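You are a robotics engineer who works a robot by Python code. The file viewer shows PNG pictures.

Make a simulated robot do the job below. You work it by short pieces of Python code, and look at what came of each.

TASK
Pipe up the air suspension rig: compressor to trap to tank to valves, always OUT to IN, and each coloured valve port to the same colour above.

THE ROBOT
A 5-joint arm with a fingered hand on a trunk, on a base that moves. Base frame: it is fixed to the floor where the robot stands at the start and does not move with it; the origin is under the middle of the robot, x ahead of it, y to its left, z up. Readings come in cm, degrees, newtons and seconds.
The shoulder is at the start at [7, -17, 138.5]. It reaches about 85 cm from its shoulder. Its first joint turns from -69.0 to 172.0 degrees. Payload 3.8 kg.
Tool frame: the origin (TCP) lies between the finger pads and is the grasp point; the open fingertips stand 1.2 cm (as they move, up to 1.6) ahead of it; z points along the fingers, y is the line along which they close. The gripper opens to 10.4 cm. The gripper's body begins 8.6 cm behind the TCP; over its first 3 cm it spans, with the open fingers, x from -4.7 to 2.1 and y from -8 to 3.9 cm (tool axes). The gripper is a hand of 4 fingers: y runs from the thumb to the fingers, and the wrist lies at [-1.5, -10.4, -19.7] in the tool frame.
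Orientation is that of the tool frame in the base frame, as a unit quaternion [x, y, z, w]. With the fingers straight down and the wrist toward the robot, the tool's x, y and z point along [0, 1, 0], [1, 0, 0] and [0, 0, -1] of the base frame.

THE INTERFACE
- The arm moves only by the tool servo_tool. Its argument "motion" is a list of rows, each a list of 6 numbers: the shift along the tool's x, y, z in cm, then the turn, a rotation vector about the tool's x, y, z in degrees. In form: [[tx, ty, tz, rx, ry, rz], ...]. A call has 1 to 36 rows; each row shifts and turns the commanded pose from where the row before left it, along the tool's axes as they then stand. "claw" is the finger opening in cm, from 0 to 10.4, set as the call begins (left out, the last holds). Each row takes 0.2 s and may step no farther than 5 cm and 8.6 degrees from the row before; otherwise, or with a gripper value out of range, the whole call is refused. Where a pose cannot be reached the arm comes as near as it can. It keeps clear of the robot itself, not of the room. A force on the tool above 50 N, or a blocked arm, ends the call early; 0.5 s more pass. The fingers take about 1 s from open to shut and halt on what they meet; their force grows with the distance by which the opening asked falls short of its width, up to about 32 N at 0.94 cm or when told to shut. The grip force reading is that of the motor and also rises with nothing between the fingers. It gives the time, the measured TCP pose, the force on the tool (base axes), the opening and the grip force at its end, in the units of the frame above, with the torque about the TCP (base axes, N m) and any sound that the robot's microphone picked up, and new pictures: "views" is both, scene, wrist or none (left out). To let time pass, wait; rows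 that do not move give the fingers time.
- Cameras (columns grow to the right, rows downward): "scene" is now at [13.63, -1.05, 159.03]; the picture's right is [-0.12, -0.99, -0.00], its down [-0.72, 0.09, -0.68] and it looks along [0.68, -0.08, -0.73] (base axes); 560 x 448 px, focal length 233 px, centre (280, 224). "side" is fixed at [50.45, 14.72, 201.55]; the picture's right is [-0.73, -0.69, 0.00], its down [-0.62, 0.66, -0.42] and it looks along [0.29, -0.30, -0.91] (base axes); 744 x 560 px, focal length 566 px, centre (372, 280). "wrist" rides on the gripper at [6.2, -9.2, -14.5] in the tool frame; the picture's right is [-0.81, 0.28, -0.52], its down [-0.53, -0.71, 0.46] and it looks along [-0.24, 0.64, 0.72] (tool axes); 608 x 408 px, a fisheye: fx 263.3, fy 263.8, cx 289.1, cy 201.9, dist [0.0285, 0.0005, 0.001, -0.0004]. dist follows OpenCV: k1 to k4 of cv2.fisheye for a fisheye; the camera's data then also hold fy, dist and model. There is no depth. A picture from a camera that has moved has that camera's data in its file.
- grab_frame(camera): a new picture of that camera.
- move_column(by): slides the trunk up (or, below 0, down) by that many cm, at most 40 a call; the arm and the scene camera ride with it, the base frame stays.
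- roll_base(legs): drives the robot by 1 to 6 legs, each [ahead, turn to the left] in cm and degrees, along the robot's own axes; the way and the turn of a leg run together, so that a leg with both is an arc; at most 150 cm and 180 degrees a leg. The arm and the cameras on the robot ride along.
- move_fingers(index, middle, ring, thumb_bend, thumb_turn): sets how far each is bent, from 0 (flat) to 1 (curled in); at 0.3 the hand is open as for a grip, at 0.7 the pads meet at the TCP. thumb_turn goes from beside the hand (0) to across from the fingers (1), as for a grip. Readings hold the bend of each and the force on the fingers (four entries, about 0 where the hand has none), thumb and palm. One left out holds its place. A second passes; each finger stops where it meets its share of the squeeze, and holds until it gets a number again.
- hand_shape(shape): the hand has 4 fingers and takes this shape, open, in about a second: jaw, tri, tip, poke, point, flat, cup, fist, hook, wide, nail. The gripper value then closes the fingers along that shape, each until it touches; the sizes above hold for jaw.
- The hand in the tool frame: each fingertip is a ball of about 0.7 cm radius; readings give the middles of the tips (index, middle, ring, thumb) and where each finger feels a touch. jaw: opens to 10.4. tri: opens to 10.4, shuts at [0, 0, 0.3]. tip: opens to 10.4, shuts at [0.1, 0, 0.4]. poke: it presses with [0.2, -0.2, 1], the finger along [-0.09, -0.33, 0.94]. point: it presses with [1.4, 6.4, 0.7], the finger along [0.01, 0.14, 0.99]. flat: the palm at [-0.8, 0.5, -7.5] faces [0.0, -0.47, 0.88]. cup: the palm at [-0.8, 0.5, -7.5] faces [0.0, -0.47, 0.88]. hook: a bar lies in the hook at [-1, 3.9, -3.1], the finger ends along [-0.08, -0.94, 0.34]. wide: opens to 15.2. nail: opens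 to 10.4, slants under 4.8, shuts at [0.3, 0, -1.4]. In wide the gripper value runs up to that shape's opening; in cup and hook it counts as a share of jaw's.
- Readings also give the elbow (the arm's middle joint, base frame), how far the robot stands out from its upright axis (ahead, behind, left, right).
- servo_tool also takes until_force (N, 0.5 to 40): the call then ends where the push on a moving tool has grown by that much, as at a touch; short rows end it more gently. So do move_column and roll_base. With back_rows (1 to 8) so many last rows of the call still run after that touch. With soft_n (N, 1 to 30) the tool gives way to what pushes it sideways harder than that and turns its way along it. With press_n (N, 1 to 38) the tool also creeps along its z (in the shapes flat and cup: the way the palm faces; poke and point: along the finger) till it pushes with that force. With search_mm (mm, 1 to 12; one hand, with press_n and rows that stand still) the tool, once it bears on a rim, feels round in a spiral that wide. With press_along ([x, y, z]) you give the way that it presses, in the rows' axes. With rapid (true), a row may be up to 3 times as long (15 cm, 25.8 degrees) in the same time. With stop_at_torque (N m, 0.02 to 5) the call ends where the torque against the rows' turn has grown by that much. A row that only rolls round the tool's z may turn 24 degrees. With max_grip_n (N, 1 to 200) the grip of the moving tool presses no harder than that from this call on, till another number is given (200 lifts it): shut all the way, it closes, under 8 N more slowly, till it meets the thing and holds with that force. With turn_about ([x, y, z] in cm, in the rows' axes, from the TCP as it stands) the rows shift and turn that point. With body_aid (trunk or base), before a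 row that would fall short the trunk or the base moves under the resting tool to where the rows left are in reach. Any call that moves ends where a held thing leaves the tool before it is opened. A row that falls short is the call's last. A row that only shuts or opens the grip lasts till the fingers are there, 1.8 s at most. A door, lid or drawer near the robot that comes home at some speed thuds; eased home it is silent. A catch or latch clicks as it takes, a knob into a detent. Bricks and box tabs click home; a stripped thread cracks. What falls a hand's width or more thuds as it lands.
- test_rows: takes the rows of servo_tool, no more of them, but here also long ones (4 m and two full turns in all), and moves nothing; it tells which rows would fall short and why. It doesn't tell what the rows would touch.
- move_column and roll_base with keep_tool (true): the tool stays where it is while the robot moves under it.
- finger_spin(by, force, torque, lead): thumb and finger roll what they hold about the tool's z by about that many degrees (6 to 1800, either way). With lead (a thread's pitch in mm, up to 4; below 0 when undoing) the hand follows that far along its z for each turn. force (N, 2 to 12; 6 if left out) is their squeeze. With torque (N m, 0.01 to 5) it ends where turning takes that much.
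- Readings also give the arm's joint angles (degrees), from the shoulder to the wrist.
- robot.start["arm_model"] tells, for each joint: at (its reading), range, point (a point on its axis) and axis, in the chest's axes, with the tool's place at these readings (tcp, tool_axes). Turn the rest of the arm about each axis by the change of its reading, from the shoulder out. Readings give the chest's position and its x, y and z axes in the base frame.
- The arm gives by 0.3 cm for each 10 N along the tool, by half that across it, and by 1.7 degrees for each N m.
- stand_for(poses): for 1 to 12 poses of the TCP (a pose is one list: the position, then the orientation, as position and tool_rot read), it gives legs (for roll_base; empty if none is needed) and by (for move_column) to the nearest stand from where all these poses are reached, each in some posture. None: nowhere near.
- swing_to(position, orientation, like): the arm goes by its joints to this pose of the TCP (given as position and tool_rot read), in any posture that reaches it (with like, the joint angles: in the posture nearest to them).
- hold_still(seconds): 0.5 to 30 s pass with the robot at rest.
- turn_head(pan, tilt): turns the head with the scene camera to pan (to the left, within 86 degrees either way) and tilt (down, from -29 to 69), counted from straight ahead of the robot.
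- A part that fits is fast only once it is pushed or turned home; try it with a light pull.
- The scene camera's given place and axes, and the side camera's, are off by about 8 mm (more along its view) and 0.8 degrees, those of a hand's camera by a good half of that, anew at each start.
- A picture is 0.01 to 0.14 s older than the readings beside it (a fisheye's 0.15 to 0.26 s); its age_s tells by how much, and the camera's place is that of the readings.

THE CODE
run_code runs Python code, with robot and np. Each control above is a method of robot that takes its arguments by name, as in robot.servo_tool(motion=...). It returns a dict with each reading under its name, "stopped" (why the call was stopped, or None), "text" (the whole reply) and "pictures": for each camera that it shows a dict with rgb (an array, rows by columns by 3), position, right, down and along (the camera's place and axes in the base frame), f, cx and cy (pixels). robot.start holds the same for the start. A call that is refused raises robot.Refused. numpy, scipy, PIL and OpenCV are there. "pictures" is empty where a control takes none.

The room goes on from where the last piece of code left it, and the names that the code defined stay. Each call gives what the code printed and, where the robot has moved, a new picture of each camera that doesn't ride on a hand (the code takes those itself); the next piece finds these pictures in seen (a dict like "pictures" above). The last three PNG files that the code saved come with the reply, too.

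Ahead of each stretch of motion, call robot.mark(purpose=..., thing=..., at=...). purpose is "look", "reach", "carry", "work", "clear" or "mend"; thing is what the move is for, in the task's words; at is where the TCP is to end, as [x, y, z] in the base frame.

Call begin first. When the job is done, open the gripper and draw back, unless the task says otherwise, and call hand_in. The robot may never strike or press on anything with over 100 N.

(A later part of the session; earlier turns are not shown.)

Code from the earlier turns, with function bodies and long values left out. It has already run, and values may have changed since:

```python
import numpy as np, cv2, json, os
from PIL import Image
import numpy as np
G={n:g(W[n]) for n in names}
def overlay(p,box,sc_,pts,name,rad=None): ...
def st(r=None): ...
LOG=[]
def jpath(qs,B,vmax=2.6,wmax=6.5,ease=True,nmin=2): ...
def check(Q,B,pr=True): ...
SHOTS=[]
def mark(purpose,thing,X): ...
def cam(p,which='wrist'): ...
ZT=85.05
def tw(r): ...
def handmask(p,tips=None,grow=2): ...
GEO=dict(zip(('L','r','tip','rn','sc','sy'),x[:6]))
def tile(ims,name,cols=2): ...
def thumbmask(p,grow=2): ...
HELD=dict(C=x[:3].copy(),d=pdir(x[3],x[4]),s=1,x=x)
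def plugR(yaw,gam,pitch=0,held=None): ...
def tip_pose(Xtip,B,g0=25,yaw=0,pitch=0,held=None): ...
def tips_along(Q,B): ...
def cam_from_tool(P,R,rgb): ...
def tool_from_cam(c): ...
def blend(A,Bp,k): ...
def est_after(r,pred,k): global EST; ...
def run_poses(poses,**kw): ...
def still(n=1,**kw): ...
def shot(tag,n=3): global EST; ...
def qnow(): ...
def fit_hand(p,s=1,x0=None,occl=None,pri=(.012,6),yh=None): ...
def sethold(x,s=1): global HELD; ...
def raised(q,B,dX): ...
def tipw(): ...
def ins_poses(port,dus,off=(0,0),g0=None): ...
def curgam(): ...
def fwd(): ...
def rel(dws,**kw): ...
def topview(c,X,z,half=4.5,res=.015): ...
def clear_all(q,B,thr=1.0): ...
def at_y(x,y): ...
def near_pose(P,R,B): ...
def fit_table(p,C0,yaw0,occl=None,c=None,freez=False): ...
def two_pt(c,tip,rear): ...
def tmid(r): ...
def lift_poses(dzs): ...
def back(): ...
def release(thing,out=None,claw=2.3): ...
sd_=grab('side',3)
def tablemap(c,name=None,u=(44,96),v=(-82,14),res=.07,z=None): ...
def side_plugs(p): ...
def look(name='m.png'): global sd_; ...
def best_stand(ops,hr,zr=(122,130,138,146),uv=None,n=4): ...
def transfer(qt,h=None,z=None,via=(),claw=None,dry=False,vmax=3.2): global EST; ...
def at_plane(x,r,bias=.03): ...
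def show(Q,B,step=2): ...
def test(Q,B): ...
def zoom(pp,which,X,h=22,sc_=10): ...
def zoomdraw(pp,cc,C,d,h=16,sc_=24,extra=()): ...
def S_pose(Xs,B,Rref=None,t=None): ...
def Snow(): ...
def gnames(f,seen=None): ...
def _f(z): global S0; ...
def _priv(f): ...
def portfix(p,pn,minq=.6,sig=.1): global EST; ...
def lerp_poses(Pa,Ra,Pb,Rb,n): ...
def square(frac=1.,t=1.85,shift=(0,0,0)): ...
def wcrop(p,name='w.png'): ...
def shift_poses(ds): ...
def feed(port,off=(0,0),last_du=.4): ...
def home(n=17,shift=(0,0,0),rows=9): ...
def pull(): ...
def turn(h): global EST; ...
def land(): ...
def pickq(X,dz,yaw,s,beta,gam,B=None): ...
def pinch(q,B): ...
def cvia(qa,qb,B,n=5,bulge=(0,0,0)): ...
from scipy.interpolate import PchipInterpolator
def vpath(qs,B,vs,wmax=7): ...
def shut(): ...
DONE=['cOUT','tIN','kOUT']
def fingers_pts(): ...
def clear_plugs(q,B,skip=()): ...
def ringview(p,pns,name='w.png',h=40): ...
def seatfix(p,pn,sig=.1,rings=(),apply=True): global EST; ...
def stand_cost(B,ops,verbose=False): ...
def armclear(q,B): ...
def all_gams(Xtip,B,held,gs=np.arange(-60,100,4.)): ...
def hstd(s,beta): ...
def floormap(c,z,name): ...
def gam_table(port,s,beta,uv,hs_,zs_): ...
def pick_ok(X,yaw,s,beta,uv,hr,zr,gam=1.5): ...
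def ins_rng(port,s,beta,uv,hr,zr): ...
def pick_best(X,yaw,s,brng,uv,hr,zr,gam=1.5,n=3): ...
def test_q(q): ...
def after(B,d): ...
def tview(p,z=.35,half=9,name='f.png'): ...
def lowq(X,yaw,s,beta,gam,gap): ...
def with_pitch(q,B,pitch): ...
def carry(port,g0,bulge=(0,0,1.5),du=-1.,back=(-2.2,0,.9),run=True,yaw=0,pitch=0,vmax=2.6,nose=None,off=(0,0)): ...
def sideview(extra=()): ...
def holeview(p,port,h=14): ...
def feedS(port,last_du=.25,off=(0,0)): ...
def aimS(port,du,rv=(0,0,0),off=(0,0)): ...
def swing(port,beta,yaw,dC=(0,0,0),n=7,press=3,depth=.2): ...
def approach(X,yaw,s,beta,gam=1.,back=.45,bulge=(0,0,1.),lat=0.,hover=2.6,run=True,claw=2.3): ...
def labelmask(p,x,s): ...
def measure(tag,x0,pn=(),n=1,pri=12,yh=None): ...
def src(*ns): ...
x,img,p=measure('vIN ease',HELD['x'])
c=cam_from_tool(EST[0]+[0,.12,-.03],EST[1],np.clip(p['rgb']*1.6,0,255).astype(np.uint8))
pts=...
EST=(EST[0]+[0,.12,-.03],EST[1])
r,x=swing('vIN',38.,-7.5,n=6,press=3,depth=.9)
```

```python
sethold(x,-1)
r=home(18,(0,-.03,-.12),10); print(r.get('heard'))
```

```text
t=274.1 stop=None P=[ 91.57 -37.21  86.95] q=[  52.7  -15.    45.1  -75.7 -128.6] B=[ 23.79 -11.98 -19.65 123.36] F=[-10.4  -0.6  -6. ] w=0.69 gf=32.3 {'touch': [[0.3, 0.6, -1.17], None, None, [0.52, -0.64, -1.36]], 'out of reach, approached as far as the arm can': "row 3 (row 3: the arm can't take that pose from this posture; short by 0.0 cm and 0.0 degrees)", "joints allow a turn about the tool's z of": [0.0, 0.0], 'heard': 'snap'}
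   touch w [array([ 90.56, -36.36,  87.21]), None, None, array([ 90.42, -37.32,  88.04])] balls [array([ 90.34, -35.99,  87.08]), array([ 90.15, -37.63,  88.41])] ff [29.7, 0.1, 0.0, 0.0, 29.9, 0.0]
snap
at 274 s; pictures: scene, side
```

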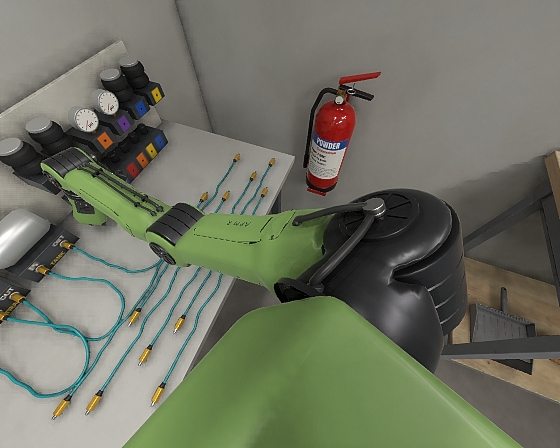

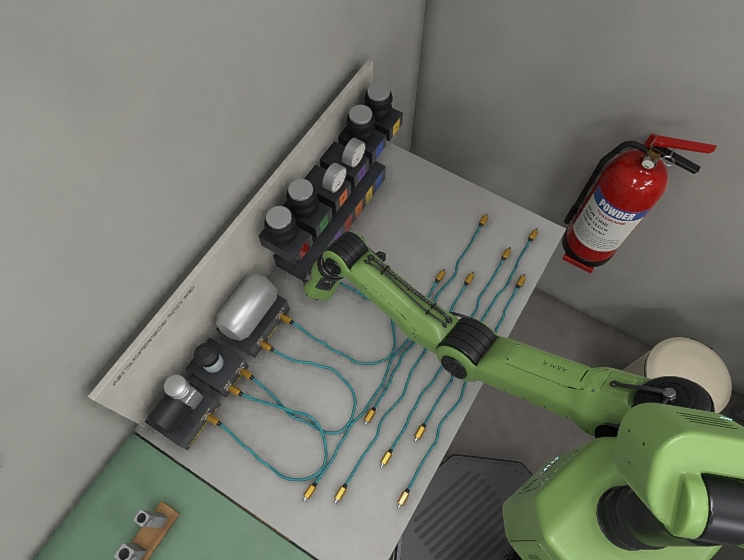

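```python
r=pull(); tw(r)
B=st()[3]; P,R=EST
for out in ([-4.2,.8,4.6],):
    qa=near_pose(P+R@[0,0,-1.6]+[-.25,0,0],R,B); qb=near_pose(P+out,R,B); print(qa,qb); Q=jpath([qnow(),qa,qb],B,vmax=1.3); check(Q,B); test(Q,B)
```

```text
t=275.7 stop=None P=[ 91.48 -37.28  86.89] q=[  51.   -15.    48.8  -77.3 -128.9] B=[ 24.07 -11.95 -19.62 123.27] F=[ 6.3 -1.5 -6.3] w=0.51 gf=32.2 {'mean force': [4.15, -1.93, -5.82], 'touch': [[0.21, 0.6, -1.12], None, None, [0.45, -0.59, -1.21]], "joints allow a turn about the tool's z of": [0.0, 0.0]}
   pull: moved -0.1 F [ 3.7 -2.7 -5.8]
   touch w [array([ 90.56, -36.42,  87.15]), None, None, array([ 90.46, -37.39,  87.87])] balls [array([ 90.25, -36.07,  87.01]), array([ 90.23, -37.74,  88.44])] ff [26.4, 0.1, 0.0, 0.1, 31.0, 0.0]
[  48.28  -15.62   55.58  -81.64 -129.3 ] [  44.03  -16.22   71.23  -93.31 -130.1 ]
rows 7 minclear (0.38, 1, 0) at 0 margin 6.8
 tcp [[91.1, -37.1, 87.2], [90.4, -36.6, 87.8], [89.5, -36.3, 88.7], [88.7, -36.2, 89.6], [88.0, -36.3, 90.6], [87.5, -36.4, 91.2], [87.3, -36.4, 91.5]] [ 87.29 -36.44  91.47]
every row is in reach
fingertips at the last pose, as now bent (base frame): [[91.2, -16.8, 92.0], [89.3, -15.7, 96.2], [89.9, -14.7, 97.5], [91.6, -18.5, 93.2]]
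at 276 s; pictures: scene, side
```

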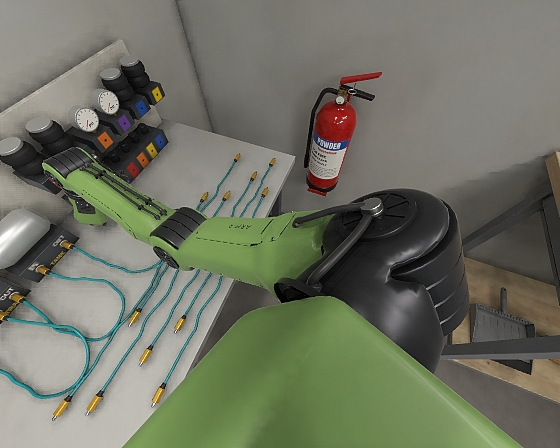

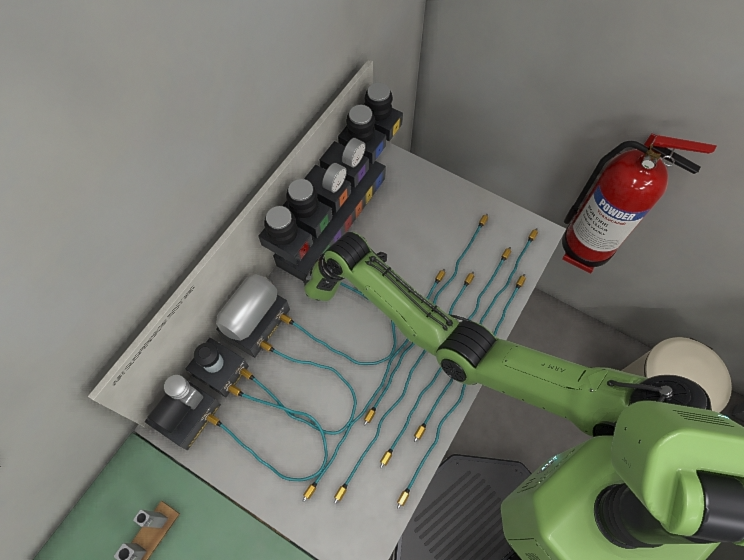

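```python
DONE.append('vIN')
r=release('plug in valves IN',out=[-4.0,1.6,5.0],claw=2.1); tw(r)
p=shot('after vIN',2); ims=seatfix(p,['vIN'],rings=['lG','lP'],apply=False)
Image.fromarray(np.clip(p['rgb']*1.3,0,255).astype(np.uint8)).resize((1216,816),Image.LANCZOS).save('w.png'); Image.fromarray(ims[0]).save('h.png')
look()
```

```text
t=278.3 stop=None P=[ 91.52 -37.24  86.87] q=[  51.5  -15.    47.6  -76.6 -128.8] B=[ 23.99 -12.16 -19.62 123.19] F=[ 0.1 -0.1  0.1] w=2.1 gf=0.0 {'mean force': [0.01, -0.68, -0.64], "joints allow a turn about the tool's z of": [0.0, 0.0]}
rows 8 minclear (0.36, 1, 0) at 0 margin 5.8
 tcp [[91.2, -37.0, 87.1], [90.6, -36.7, 87.7], [89.8, -36.3, 88.4], [89.1, -36.1, 89.2], [88.5, -35.9, 90.2], [88.0, -35.7, 91.0], [87.7, -35.7, 91.6], [87.5, -35.6, 91.9]] [ 87.49 -35.62  91.87]
t=281.0 stop=None P=[ 87.33 -35.52  91.99] q=[  44.5  -17.1   71.5  -94.3 -129.8] B=[ 23.98 -12.16 -19.62 123.19] F=[ 0.1 -0.2  0.6] w=2.11 gf=0.1 {"joints allow a turn about the tool's z of": [0.0, 0.0]}
   err [-0.16  0.1   0.12] [-0.14  0.22  0.24]
   touch w [] balls [array([ 85.99, -33.76,  91.59]), array([ 86.5 , -36.43,  93.97])] ff [0.0, 0.1, 0.0, 0.1, 0.0, 0.1]
   seat vIN [-0.03 -0.32 -0.08] roll -11 cost 1.73
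   port lG [218.8 303.6] 0.99 [ 0.   -0.34  0.  ]
   port lP [174.5 330.8] 0.98 [ 0.   -0.33  0.02]
   seatfix [ 0.04  0.29 -0.01]
[([91.48, 1.61], 1.0, 88), ([91.45, -5.5], 1.0, 87), ([67.73, -50.82], 90.0, 60), ([67.05, 2.59], 86.0, 98), ([66.03, -69.1], 93.0, 52), ([64.87, -15.78], 90.0, 87), ([61.88, -0.3], 90.0, 93), ([61.81, -53.67], 89.0, 61), ([57.73, -10.52], 88.0, 87), ([57.45, -63.8], 87.0, 57), ([54.56, -18.28], 90.0, 88), ([54.33, -71.61], 88.0, 55), ([51.64, -59.22], 92.0, 59), ([51.14, -5.98], 98.0, 47)]
at 281 s; pictures: scene, side, w.png, h.png, m.png
```

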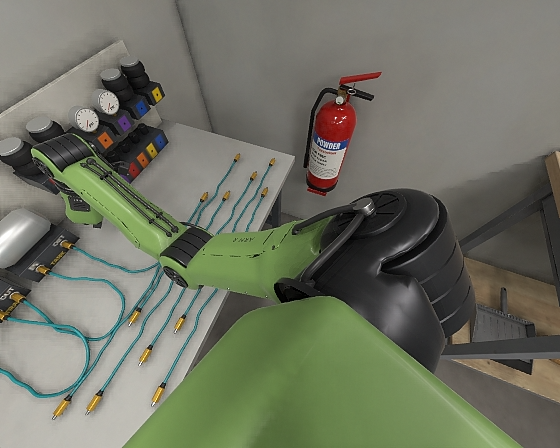

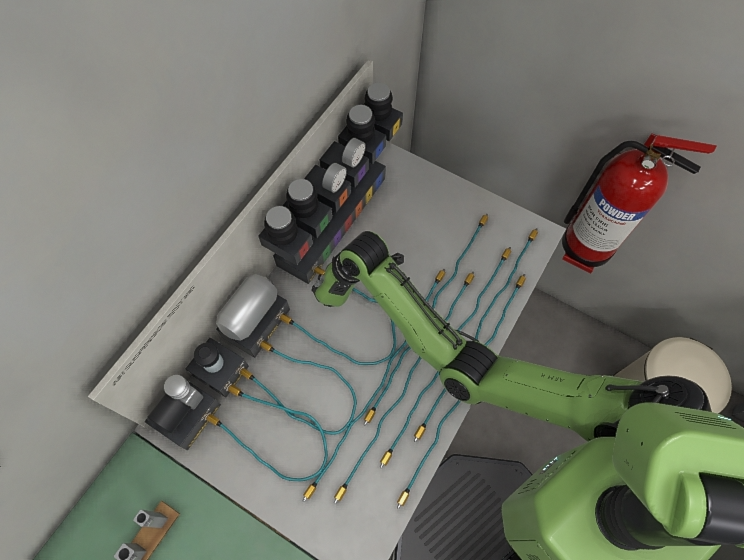

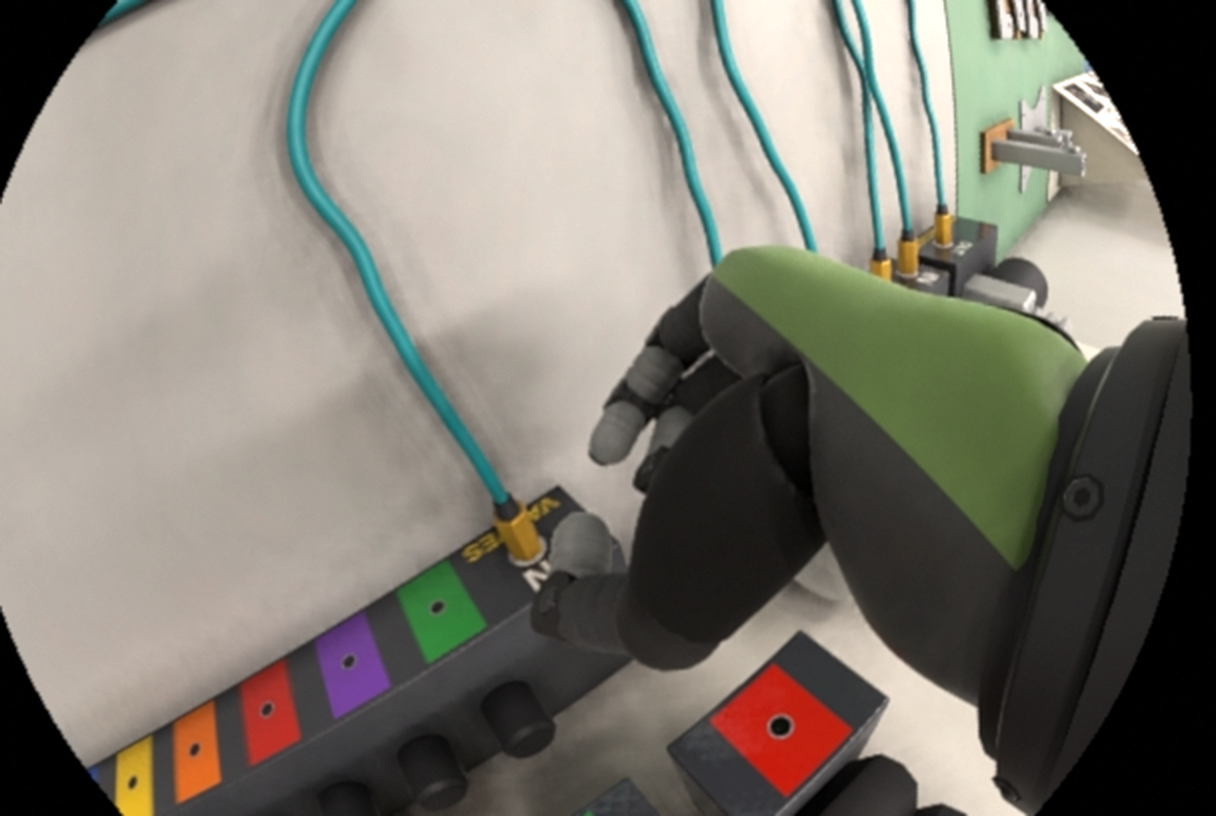

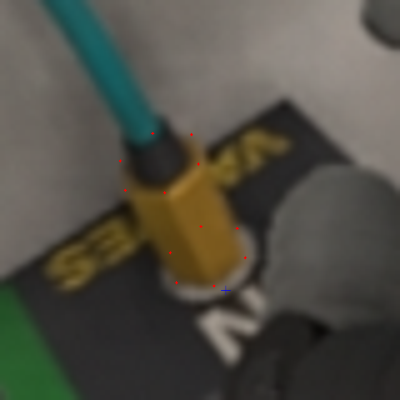

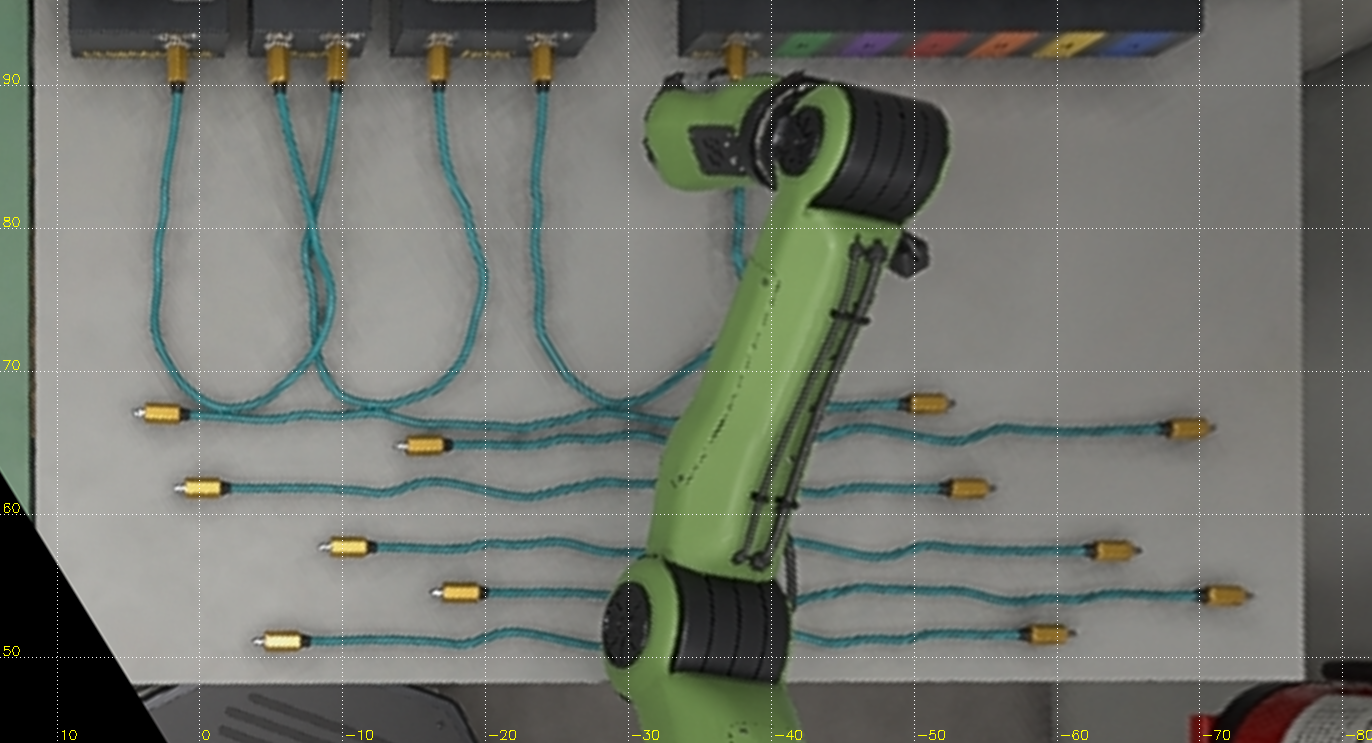

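```python
import time
prev=0
for i,r in enumerate(LOG):
    try:
        P,R,q,B=st(r)
    except Exception as e: continue
    gf=r['grasp_force']
    if (gf>15)!=(prev>15):
        print(i,r['time_s'],'GRIP' if gf>15 else 'open',(P+R@[.4,0,-1.3]).round(1),'xyaw',round(np.degrees(np.arctan2(R[1,0],R[0,0]))),B.round(0))
    prev=gf
print([ (i,p['tag']) for i,p in enumerate(SHOTS)])
print(robot.start['arm_model'])
import importlib
for m in ('mujoco','numba','jax','torch','matplotlib','cffi'):
    print(m, importlib.util.find_spec(m) is not None)
import shutil,os; print(shutil.which('gcc'),os.cpu_count(), os.getcwd(), os.listdir('.')[:50])
```

```text
5 18.1 GRIP [ 79.5 -12.   87.9] xyaw 88 [ 24. -12.  46. 146.]
6 19.6 open [ 79.5 -12.   90.2] xyaw 88 [ 24. -12.  46. 146.]
23 49.3 GRIP [90.1  1.3 88. ] xyaw -5 [ 24. -12.  46. 146.]
25 55.8 open [83.6 -1.3 86.3] xyaw 83 [ 24. -12.  46. 146.]
36 70.1 GRIP [83.3 -1.1 85.8] xyaw 82 [ 24. -12.  46. 146.]
37 71.7 open [83.2 -1.  88.2] xyaw 82 [ 24. -12.  46. 146.]
39 78.4 GRIP [89.8  1.3 87.6] xyaw -4 [ 24. -12.  46. 146.]
44 87.0 open [90.7  1.4 87.8] xyaw -4 [ 24. -12.  46. 146.]
51 105.1 GRIP [ 79.6 -43.2  85.7] xyaw 97 [ 24. -12.  22. 118.]
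52 106.4 open [ 79.6 -43.3  87.8] xyaw 96 [ 24. -12.  22. 118.]
57 120.6 GRIP [89.6 -5.5 87.2] xyaw -154 [ 24. -12.  22. 126.]
63 130.7 open [90.  -5.1 87.9] xyaw -152 [ 24. -12.  22. 126.]
72 151.1 GRIP [ 71.2 -10.9  86. ] xyaw 87 [ 24. -12.  47. 138.]
73 152.6 open [ 71.6 -12.   88.2] xyaw 87 [ 24. -12.  47. 138.]
75 158.9 GRIP [ 89.8 -24.1  88.2] xyaw 4 [ 24. -12.  47. 138.]
80 167.0 open [ 90.5 -24.   88.1] xyaw 4 [ 24. -12.  47. 138.]
85 178.8 GRIP [ 72.  -19.2  85.8] xyaw 89 [ 24. -12.  42. 138.]
86 180.5 open [ 72.5 -19.2  88.3] xyaw 89 [ 24. -12.  42. 138.]
89 187.6 GRIP [89.8 -9.8 87.9] xyaw -1 [ 24. -12.  42. 138.]
93 194.9 open [90.7 -9.8 87.8] xyaw -1 [ 24. -12.  42. 138.]
105 223.3 GRIP [ 74.4 -51.1  85.7] xyaw 104 [ 24. -12.   7. 123.]
106 224.9 open [ 75.  -50.4  88.7] xyaw 103 [ 24. -12.   7. 123.]
110 235.4 GRIP [ 89.5 -16.9  87. ] xyaw -156 [ 24. -12.   7. 123.]
116 247.0 open [ 90.  -16.1  87.5] xyaw -158 [ 24. -12.   7. 123.]
121 256.9 GRIP [ 80.  -65.5  85.6] xyaw 99 [ 24. -12. -23. 123.]
122 258.3 open [ 80.3 -64.8  88.3] xyaw 100 [ 24. -12. -23. 123.]
127 266.7 GRIP [ 89.5 -36.8  87.6] xyaw -160 [ 24. -12. -20. 123.]
134 278.3 open [ 90.4 -36.8  87.6] xyaw -149 [ 24. -12. -20. 123.]
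[(0, 'start'), (1, 'stand'), (2, 'preL1'), (3, 'atL1'), (4, 'gripL1'), (5, 'liftL1'), (6, 'downL1'), (7, 'openL1'), (8, 'pressL1'), (9, 'grip2L1'), (10, 'lift2L1'), (11, 'nailL1'), (12, 'nailDown'), (13, 'nailPress'), (14, 'nailShut'), (15, 'nailLift'), (16, 'nailLift2'), (17, 'nailLift3'), (18, 'preC'), (19, 'insC'), (20, 'insC2'), (21, 'insC3'), (22, 'regrip'), (23, 'press34'), (24, 'shut32'), (25, 'lift32'), (26, 'regrip2'), (27, 'shutfull'), (28, 'liftfull'), (29, 'preC2'), (30, 'insC4'), (31, 'insC5'), (32, 'insC6'), (33, 'insC7'), (34, 'pullC'), (35, 'afterC'), (36, 'preR1'), (37, 'R1down'), (38, 'R1grip'), (39, 'R1lift'), (40, 'R1lift2'), (41, 'R1up'), (42, 'R1pre'), (43, 'R1pre2'), (44, 'R1pre3'), (45, 'R1pre4'), (46, 'R1in'), (47, 'R1in2'), (48, 'R1in3'), (49, 'R1in4'), (50, 'R1in5'), (51, 'R1in6'), (52, 'R1in7'), (53, 'R1pull'), (54, 'after1'), (55, 'preL2'), (56, 'L2down'), (57, 'L2down2'), (58, 'L2grip'), (59, 'L2lift'), (60, 'L2pre'), (61, 'L2in'), (62, 'L2home'), (63, 'L2home2'), (64, 'L3down'), (65, 'L3lift'), (66, 'L3pre'), (67, 'L3pre2'), (68, 'L3pre3'), (69, 'gaps'), (70, 'L3in'), (71, 'L3home'), (72, 'preR3'), (73, 'R3push'), (74, 'R3down'), (75, 'R3push2'), (76, 'R3push3'), (77, 'R3down2'), (78, 'R3lift'), (79, 'R3pre'), (80, 'R3pre2'), (81, 'R3pre3'), (82, 'R3pre4'), (83, 'R3pre5'), (84, 'R3in'), (85, 'R3in2'), (86, 'R3in3'), (87, 'R3home'), (88, 'R2down'), (89, 'R2lift'), (90, 'R2pre'), (91, 'R2pre'), (92, 'R2pre2'), (93, 'R2pre2'), (94, 'R2pre3'), (95, 'R2pre4'), (96, 'R2in'), (97, 'R2home'), (98, 'vIN ease'), (99, 'after vIN')]
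{'at': [-23.08, 1.05, 0.0, 143.26, 0.0, -83.17, 0.89], 'range': [[-66.0, 170.0], [-23.0, 147.0], [0.0, 0.0], [2.0, 144.0], [0.0, 0.0], [-115.0, 115.0], [-172.0, 172.0]], 'point': [[7.0, -10.02, 0.01], [7.0, -16.94, 0.01], [3.01, -17.13, -9.36], [-3.58, -17.56, -32.38], [5.75, -17.46, -30.39], [22.41, -17.18, -20.7], [25.72, -17.23, -25.09]], 'axis': [[0.0, -1.0, 0.0001], [-0.9199, 0.0001, 0.3921], [0.0, 0.0, 0.0], [0.0072, -0.9998, 0.0169], [0.0, 0.0, 0.0], [0.0072, -0.9998, 0.0169], [0.6019, -0.0092, -0.7985]], 'slides': [False, False, False, False, False, False, False], 'tcp': [32.87, -15.89, -40.44], 'tool_axes': [[0.0052, 1.0, -0.0076], [1.0, -0.0052, 0.0002], [0.0001, -0.0076, -1.0]]}
mujoco True
numba False
jax False
torch False
matplotlib False
cffi False
None 2 /workdir/runs/start0 ['now.json', '.link', '.new', 'a.png', '.mark', 'c.png', 's.png', 'h.png', 'tmp.png', 'kin.py', 'w.png', '.shown', 'printed.txt', 'pics', 'f.png', 'm.png', 'b.png']
at 281 s; pictures: none, as the robot has not moved
```

```python
import json,glob
fs_=sorted(glob.glob('pics/*_side.json')); print(len(fs_)); print(open(fs_[5]).read()[:600])
fs2=sorted(glob.glob('pics/*_scene.json')); print(len(fs2), [f[5:8] for f in fs2]); print(open(fs2[5]).read()[:600])
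```

```text
210
{"position": [50.45, 14.72, 201.55], "right": [-0.7278, -0.6858, 0.0], "down": [-0.6237, 0.6619, -0.4158], "along": [0.2852, -0.3026, -0.9095], "f": 565.5, "cx": 372.0, "cy": 280.0, "age_s": 0.043}
121 ['000', '001', '009', '010', '011', '012', '013', '014', '019', '026', '028', '042', '044', '045', '046', '050', '055', '060', '062', '067', '072', '080', '085', '090', '095', '105', '110', '118', '126', '132', '138', '143', '148', '154', '160', '168', '175', '180', '185', '195', '201', '207', '213', '219', '225', '229', '237', '243', '252', '257', '258', '263', '267', '271', '276', '280', '286', '297', '298', '299', '300', '315', '319', '326', '330', '334', '338', '342', '346', '353', '357', '358', '359', '360', '363', '371', '376', '381', '383', '389', '400', '405', '409', '414', '421', '422', '427', '432', '437', '441', '451', '459', '465', '468', '470', '478', '482', '487', '491', '495', '500', '505', '508', '519', '537', '540', '543', '552', '555', '560', '564', '573', '574', '584', '596', '604', '612', '614', '616', '619', '628']
{"position": [13.63, -1.05, 159.03], "right": [-0.1189, -0.9929, -0.0001], "down": [-0.7248, 0.0869, -0.6834], "along": [0.6786, -0.0812, -0.73], "f": 233.1, "cx": 280.0, "cy": 224.0, "age_s": 0.029}
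at 281 s; pictures: none, as the robot has not moved
```

```python
def loadpic(n,which):
    d=json.load(open(f'pics/{n}_{which}.json')); d={k:(np.array(v) if isinstance(v,list) else v) for k,v in d.items()}; d['rgb']=np.array(Image.open(f'pics/{n}_{which}.png').convert('RGB')); return d
ids=[f[5:8] for f in fs2]; have=[n for n in ids if os.path.exists(f'pics/{n}_side.json')]; print(len(have))
def montage(ns,name,cols=3,res=.2):
    ims=[]
    for n in ns:
        I=tablemap(cam(loadpic(n,'side'),'side'),None,res=res).copy(); cv2.putText(I,n,(400,20),0,.6,(255,0,0),2); ims.append(I)
    while len(ims)%cols: ims.append(ims[0]*0)
    Image.fromarray(np.vstack([np.hstack(ims[i:i+cols]) for i in range(0,len(ims),cols)])).save(name)
montage(['028','126','138','154','195','229','263','286','326','346','363','383'],'a.png')
montage(['405','414','427','441','465','478','495','508','540','552','564','584'],'b.png')
```

```text
97
Traceback (most recent call last):
  File "code184", line 10, in <module>
    montage(['028','126','138','154','195','229','263','286','326','346','363','383'],'a.png')
    ~~~~~~~^^^^^^^^^^^^^^^^^^^^^^^^^^^^^^^^^^^^^^^^^^^^^^^^^^^^^^^^^^^^^^^^^^^^^^^^^^^^^^^^^^^
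  File "code184", line 7, in montage
    I=tablemap(cam(loadpic(n,'side'),'side'),None,res=res).copy(); cv2.putText(I,n,(400,20),0,.6,(255,0,0),2); ims.append(I)
                   ~~~~~~~^^^^^^^^^^
  File "code184", line 2, in loadpic
    d=json.load(open(f'pics/{n}_{which}.json')); d={k:(np.array(v) if isinstance(v,list) else v) for k,v in d.items()}; d['rgb']=np.array(Image.open(f'pics/{n}_{which}.png').convert('RGB')); return d
                ~~~~^^^^^^^^^^^^^^^^^^^^^^^^^^
FileNotFoundError: [Errno 2] No such file or directory: 'pics/363_side.json'
at 281 s; pictures: none, as the robot has not moved
```

```python
sid=np.array([int(f[5:8]) for f in fs_]); nr=lambda L_:[f'{sid[np.abs(sid-n).argmin()]:03d}' for n in L_]
montage(nr([28,126,138,154,195,229,263,286,326,346,363,383]),'a.png')
montage(nr([405,414,427,441,465,478,495,508,540,552,564,584]),'b.png')
```

```text
at 281 s; pictures: a.png, b.png
```

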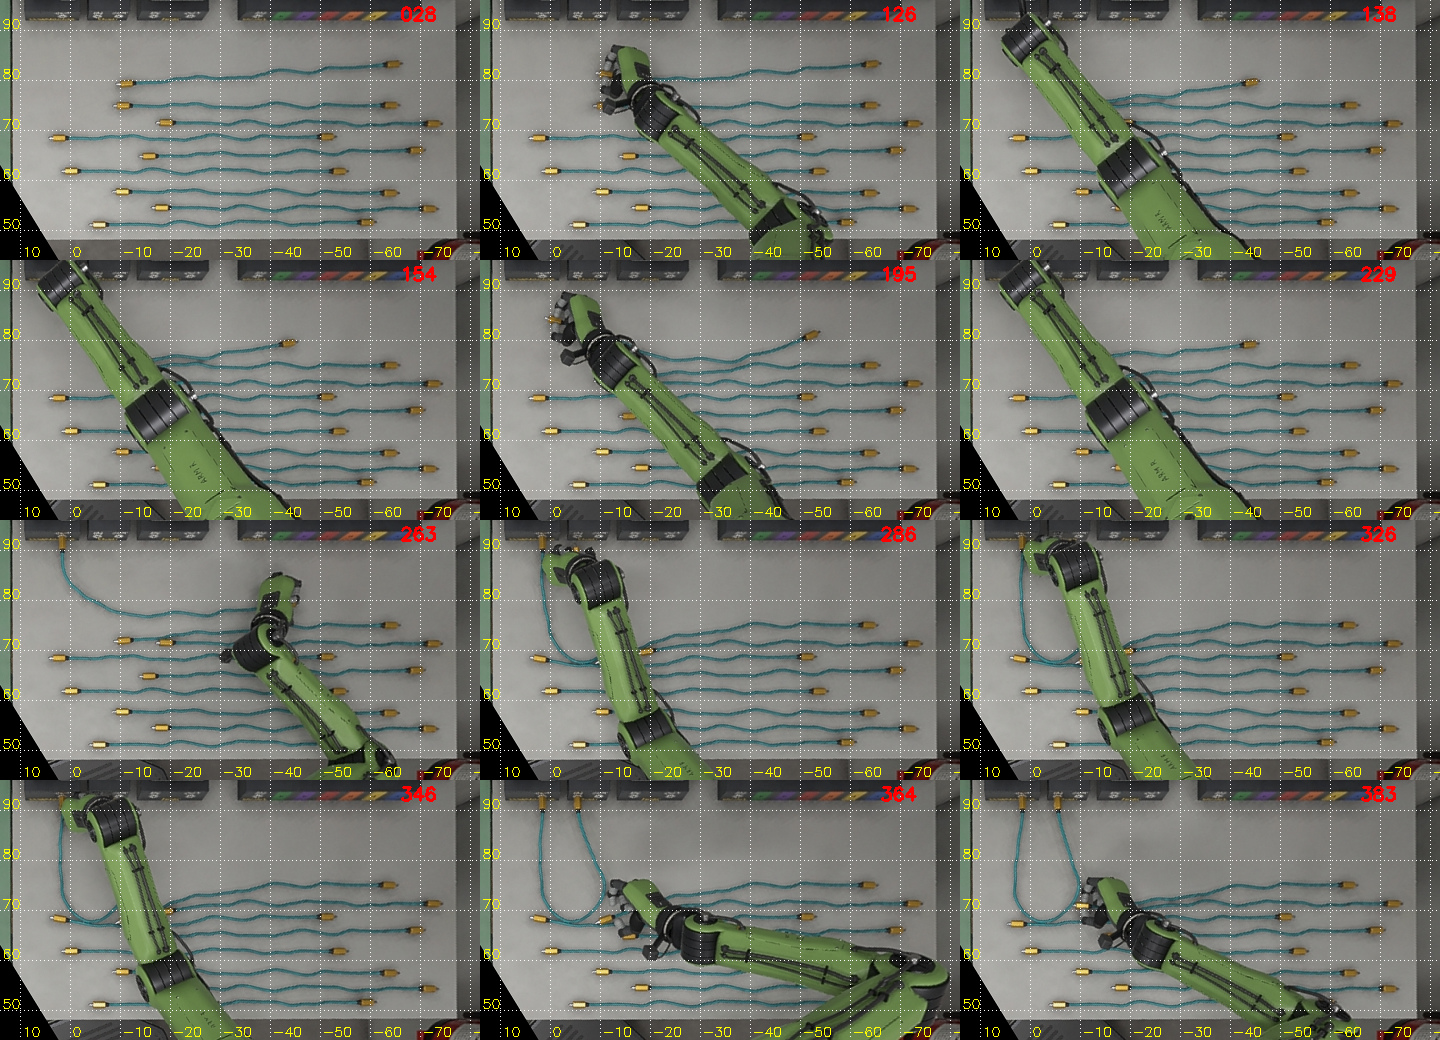

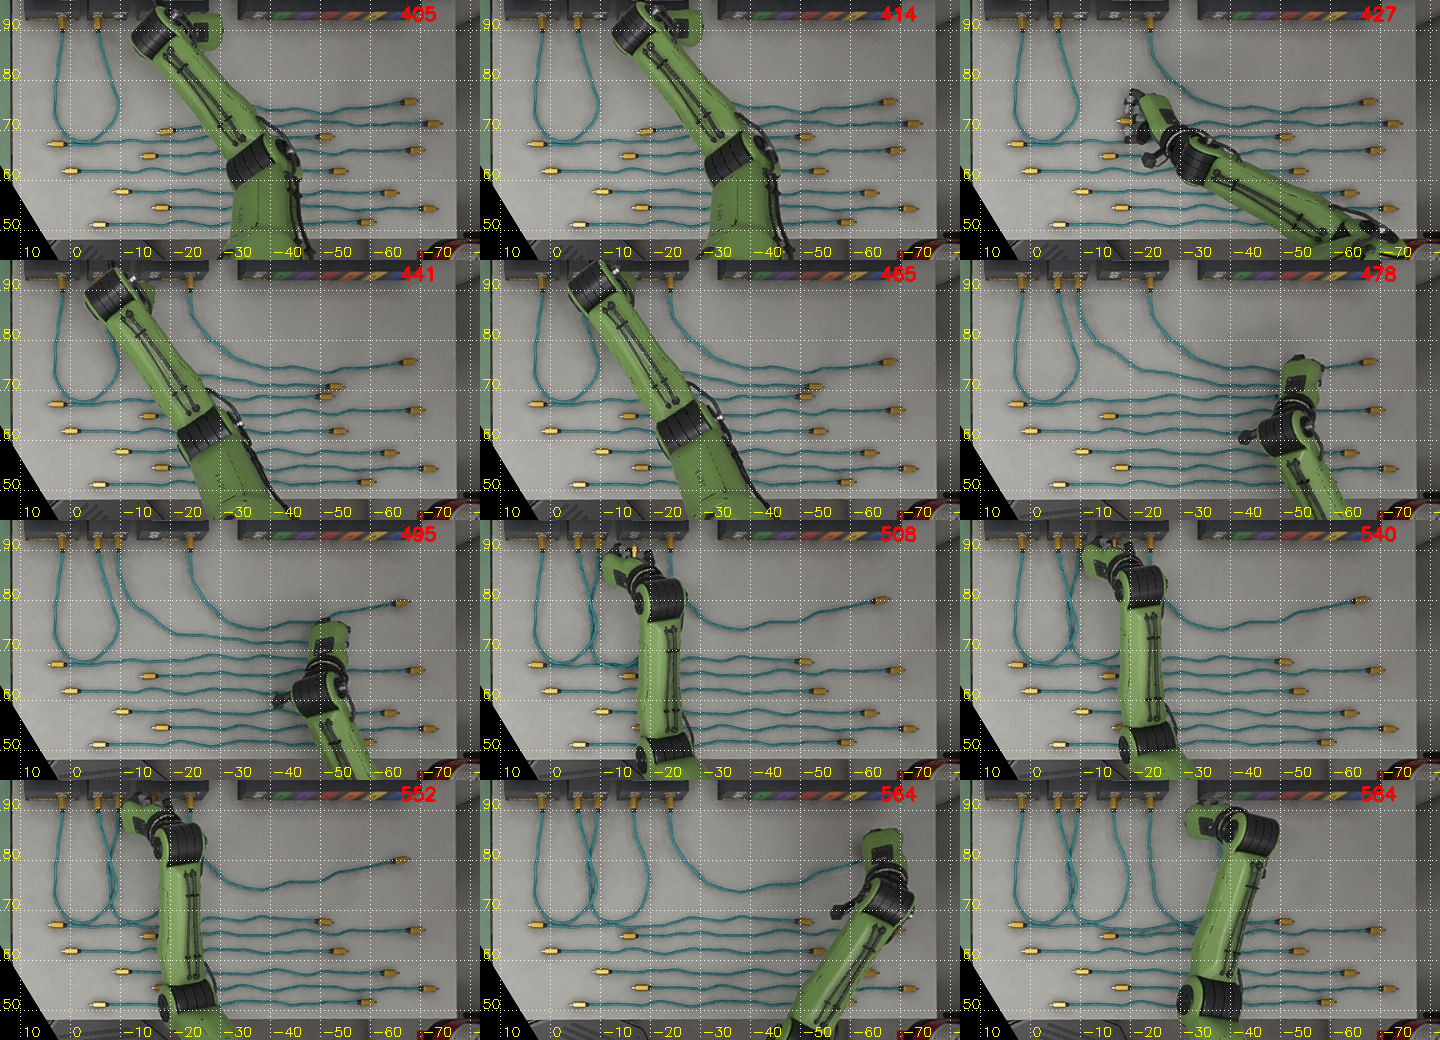

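```python
ims=[np.clip(SHOTS[i]['rgb']*1.2,0,255).astype(np.uint8) for i in (35,41,54,64,72,89)]
Image.fromarray(np.vstack([np.hstack(ims[i:i+2]) for i in (0,2,4)])).save('a.png')
for i in (35,41,54,64,72,89): c=cam(SHOTS[i]); print(i,c['position'].round(1),SHOTS[i]['tool'][0].round(1))
print(cam(sd_,'side')['position'])
```

```text
35 [ 88.    0.7 107.3] [86.8 -0.2 90.5]
41 [ 70.2 -31.6  99.5] [ 79.8 -44.7  94.6]
54 [ 74.9  -9.  102.6] [86.8 -4.2 91.8]
64 [ 64.  -19.2  99.3] [ 72.  -19.1  84.4]
72 [ 61.8 -41.4  94.1] [ 70.6 -54.7  88.2]
89 [ 70.4 -54.2  94.1] [ 80.5 -65.9  87.6]
[ 52.82   3.74 201.59]
at 281 s; pictures: a.png
```

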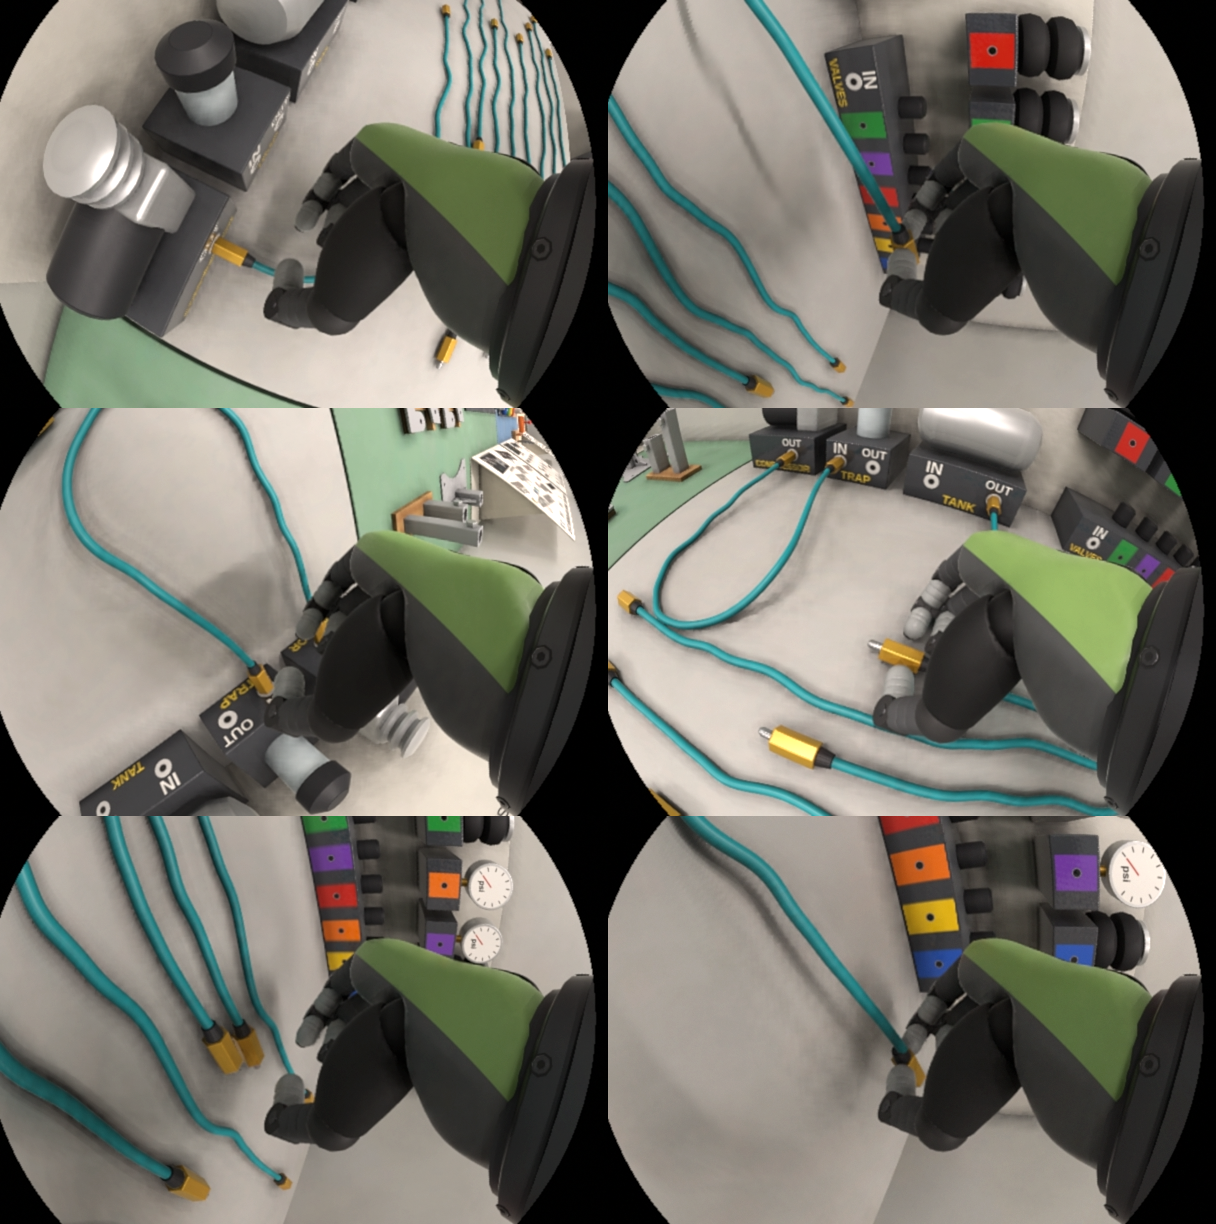

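```python
class Rod:
    N=28
    def __init__(s,A,Bp,EI=500.,W=35.,mu=.6,L=53.4):
        s.l=L/s.N; s.EI=EI; s.mu=mu; N=s.N
        A=np.array([A[0],A[1],ZT+.5]); Bp=np.array([Bp[0],Bp[1],ZT+.5]); d=(Bp-A)/np.linalg.norm(Bp-A); m=(A+Bp)/2
        s.X=m+np.outer((np.arange(N+1)-N/2)*s.l,d); s.X[:,0]+=.15*np.sin(np.arange(N+1)*.7)
        s.w=np.full(N+1,s.l); s.w[[0,-1]]=W*.8; s.w[[1,-2]]+=W*.2
        D=np.zeros((N-1,N+1)); i=np.arange(N-1); D[i,i]=1; D[i,i+1]=-2; D[i,i+2]=1
        s.Kb=np.kron(D.T@D*EI/s.l**3,np.eye(3)); s.fix={}; s.fn=s.w.copy(); s.ks=4000.; s.kc=3000.
    def copy(s):
        import copy; return copy.deepcopy(s)
    def clamp(s,end,C,d):
        i,j=(0,1) if end==0 else (s.N,s.N-1); s.fix[i]=np.array(C,float); s.fix[j]=np.array(C,float)-np.array(d)*s.l
    def en(s,X,X0,hess=False):
        N=s.N; e=X[1:]-X[:-1]; n=np.linalg.norm(e,axis=1); x=(X-X[0]).ravel(); on=(X0[:,0]>48.3)&(X0[:,1]>-77)&(X0[:,2]>ZT-.5)
        pen=np.maximum(ZT+.4-X[:,2],0)*on; dx=(X-X0)[:,:2]; a=np.sqrt((dx**2).sum(1)+.02**2); wall=np.maximum(X[:,0]-91.7,0)
        E=.5*x@s.Kb@x+.5*s.ks*((n-s.l)**2).sum()+s.w@(X[:,2]-ZT)+.5*s.kc*(pen**2+wall**2).sum()+s.mu*s.fn@a+.01*((X-X0)**2).sum()
        if not hess: return E
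        gr=(s.Kb@x).reshape(-1,3); t=e/n[:,None]; f=s.ks*(n-s.l)[:,None]*t; gr[1:]+=f; gr[:-1]-=f; gr[:,2]+=s.w-s.kc*pen; gr[:,0]+=s.kc*wall; gr[:,:2]+=(s.mu*s.fn/a)[:,None]*dx; gr+=.02*(X-X0)
        Hm=s.Kb.reshape(N+1,3,N+1,3).copy(); tt=t[:,:,None]*t[:,None,:]; K=s.ks*(tt+np.maximum(1-s.l/n,0)[:,None,None]*(np.eye(3)-tt)); i=np.arange(N); j=np.arange(N+1)
        Hm[i,:,i,:]+=K; Hm[i+1,:,i+1,:]+=K; Hm[i,:,i+1,:]-=K; Hm[i+1,:,i,:]-=K
        Hm[j,2,j,2]+=s.kc*(pen>0)+.02; Hm[j,0,j,0]+=s.mu*s.fn/a+.02+s.kc*(wall>0); Hm[j,1,j,1]+=s.mu*s.fn/a+.02
        return E,gr.ravel(),Hm.reshape(3*N+3,-1),s.kc*pen
    def step(s,it=40):
        X0=s.X.copy(); X=X0.copy(); fr=np.ones((s.N+1,3),bool)
        for i,v_ in s.fix.items(): X[i]=v_; fr[i]=False
        fr=fr.ravel()
        for k in range(it):
            E,gr,Hm,fn=s.en(X,X0,True); d=np.zeros(X.size); d[fr]=-np.linalg.solve(Hm[np.ix_(fr,fr)],gr[fr]); d=d.reshape(-1,3); al=2. if k>2 else 1.
            while al>1e-3 and s.en(X+al*d,X0)>E: al*=.5
            X=X+al*d
            if k%4==3: s.fn=.6*s.fn+.4*np.minimum(fn,3*s.w+20)
            if np.abs(d).max()<2e-3 and k>7: break
        s.X=X; return s
    def move(s,end,way,ds=.7):
        """way: list of (u,v,z,yaw,pitch) for the plug's centre"""
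        i,j=(0,1) if end==0 else (s.N,s.N-1); d=s.X[i]-s.X[j]; y0=np.degrees(np.arctan2(d[1],d[0])); y0+=360*round((way[0][3]-y0)/360)
        W_=np.array([np.r_[s.X[i],y0,np.degrees(np.arcsin(d[2]/np.linalg.norm(d)))]]+[list(w) for w in way],float)
        t=np.r_[0,np.cumsum(np.linalg.norm(np.diff(W_,axis=0)*[1,1,1,.15,.15],axis=1))]; f=PchipInterpolator(t,W_); s.hist=[]
        for w in f(np.linspace(0,t[-1],int(t[-1]/ds)+2))[1:]:
            ya,pi_=np.radians(w[3:]); s.clamp(end,w[:3],[np.cos(ya)*np.cos(pi_),np.sin(ya)*np.cos(pi_),np.sin(pi_)]); s.step(); s.hist.append(s.X.copy())
        for k in range(4): s.step()
        return s
    def end(s,end):
        i,j=(0,1) if end==0 else (s.N,s.N-1); d=s.X[i]-s.X[j]; return s.X[i].round(1),round(np.degrees(np.arctan2(d[1],d[0])))
def drawrods(Xs,cols=None,res=.2,txt='',bg=None):
    I=(tablemap(cam(sd_,'side'),None,res=res) if bg is None else bg).copy()
    if bg is None: I=(I*.45+120).astype(np.uint8)
    for k,X in enumerate(Xs):
        col=cols[k] if cols else (255,0,0); px=np.stack([(14-X[:,1])/res,(96-X[:,0])/res],1).astype(int)
        for a in range(len(X)-1): cv2.line(I,tuple(map(int,px[a])),tuple(map(int,px[a+1])),col,int(1+max(0,X[a,2]-ZT)/4),cv2.LINE_AA)
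        for a in (0,-1): cv2.circle(I,tuple(map(int,px[a])),4,col,-1)
    cv2.putText(I,txt,(30,245),0,.5,(0,0,0),1); return I
t0=time.time(); ims=[]
for EI,Wp,mu in ((300,20,.6),(500,35,.6),(900,20,.5)):
    a=Rod((75.0,-10.6),(75.3,-64),EI,Wp,mu).move(0,[(71.2,-10.9,86,90,0)]).move(0,[(71.6,-12,88.2,87,5),(80,-18,90,45,5),(88,-24,88.5,3,0),(91,-24,87.6,0,0)])
    print(a.end(1),time.time()-t0,a.X[:14,2].round(1)); ims.append(drawrods([a.X],bg=tablemap(cam(loadpic(nr([427])[0],'side'),'side'),None,res=.2),txt=str((EI,Wp,mu))))
Image.fromarray(np.hstack(ims)).save('a.png')
```

```text
(array([ 75.4, -64.7,  85.4]), -85) 0.8954200744628906 [87.6 87.6 87.3 86.8 86.3 85.9 85.6 85.5 85.4 85.4 85.4 85.4 85.4 85.4]
(array([ 75.4, -64.8,  85.4]), -86) 1.804943561553955 [87.6 87.6 87.3 86.9 86.5 86.1 85.8 85.6 85.5 85.4 85.4 85.4 85.4 85.4]
(array([ 75.1, -67.5,  85.4]), -98) 2.7194344997406006 [87.6 87.6 87.4 87.1 86.7 86.3 86.  85.7 85.6 85.5 85.4 85.4 85.4 85.4]
at 281 s; pictures: a.png
```

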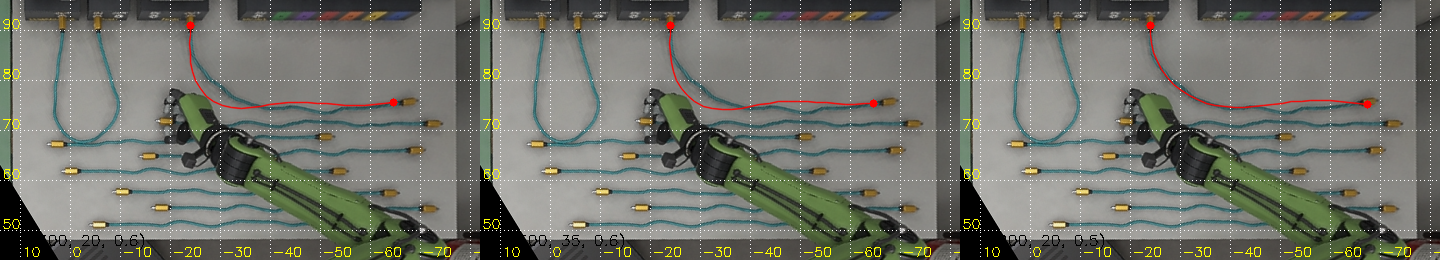

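```python
HOSE={4:((67.05,2.59),(67.73,-50.82)),5:((64.87,-15.79),(66.03,-69.1)),6:((61.87,-.29),(61.81,-53.67)),7:((57.73,-10.52),(57.47,-63.78)),8:((54.56,-18.28),(54.34,-71.62)),9:((51.14,-5.98),(51.64,-59.22))}
PAR=[(900,20,.5),(1300,20,.4),(600,25,.55)]; PCOL=[(255,0,0),(0,0,255),(0,140,0)]
def wayL(A,port,kind):
    v=G[port][1]; u0,v0=A
    if kind=='low': return [(u0,v0,89,90,5),((u0+86)/2,(v0+v)/2,92,50,5),(86,v+2,89.5,8,0),(91,v,87.6,0,0)]
    if kind=='high': return [(u0,v0,89,90,5),(u0+3,v0+(v-v0)*.2,102,70,15),((u0+86)/2,(v0+v)/2,110,35,15),(84,v+4,98,5,5),(87,v,89.5,0,0),(91,v,87.6,0,0)]
    if kind=='rig': return [(u0,v0,89,90,5),(u0+8,v0-6,94,55,5),(84,v0+(v-v0)*.4,94,15,5),(86,v+3,91,0,0),(88,v,88.2,0,0),(91,v,87.6,0,0)]
ims=[]; t0=time.time()
for hn,port in ((4,'lY'),(4,'lG'),(5,'lY'),(9,'lY')):
    row=[]
    for kind in ('low','high','rig'):
        rs=[Rod(*HOSE[hn],*pa).move(0,wayL(HOSE[hn][0],port,kind),ds=1.) for pa in PAR]
        row.append(drawrods([r_.X for r_ in rs],PCOL,txt=f'{hn} {port} {kind}'))
    ims.append(np.hstack(row))
Image.fromarray(np.vstack(ims)).save('a.png'); print(time.time()-t0)
```

```text
99.71871852874756
at 281 s; pictures: a.png
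```

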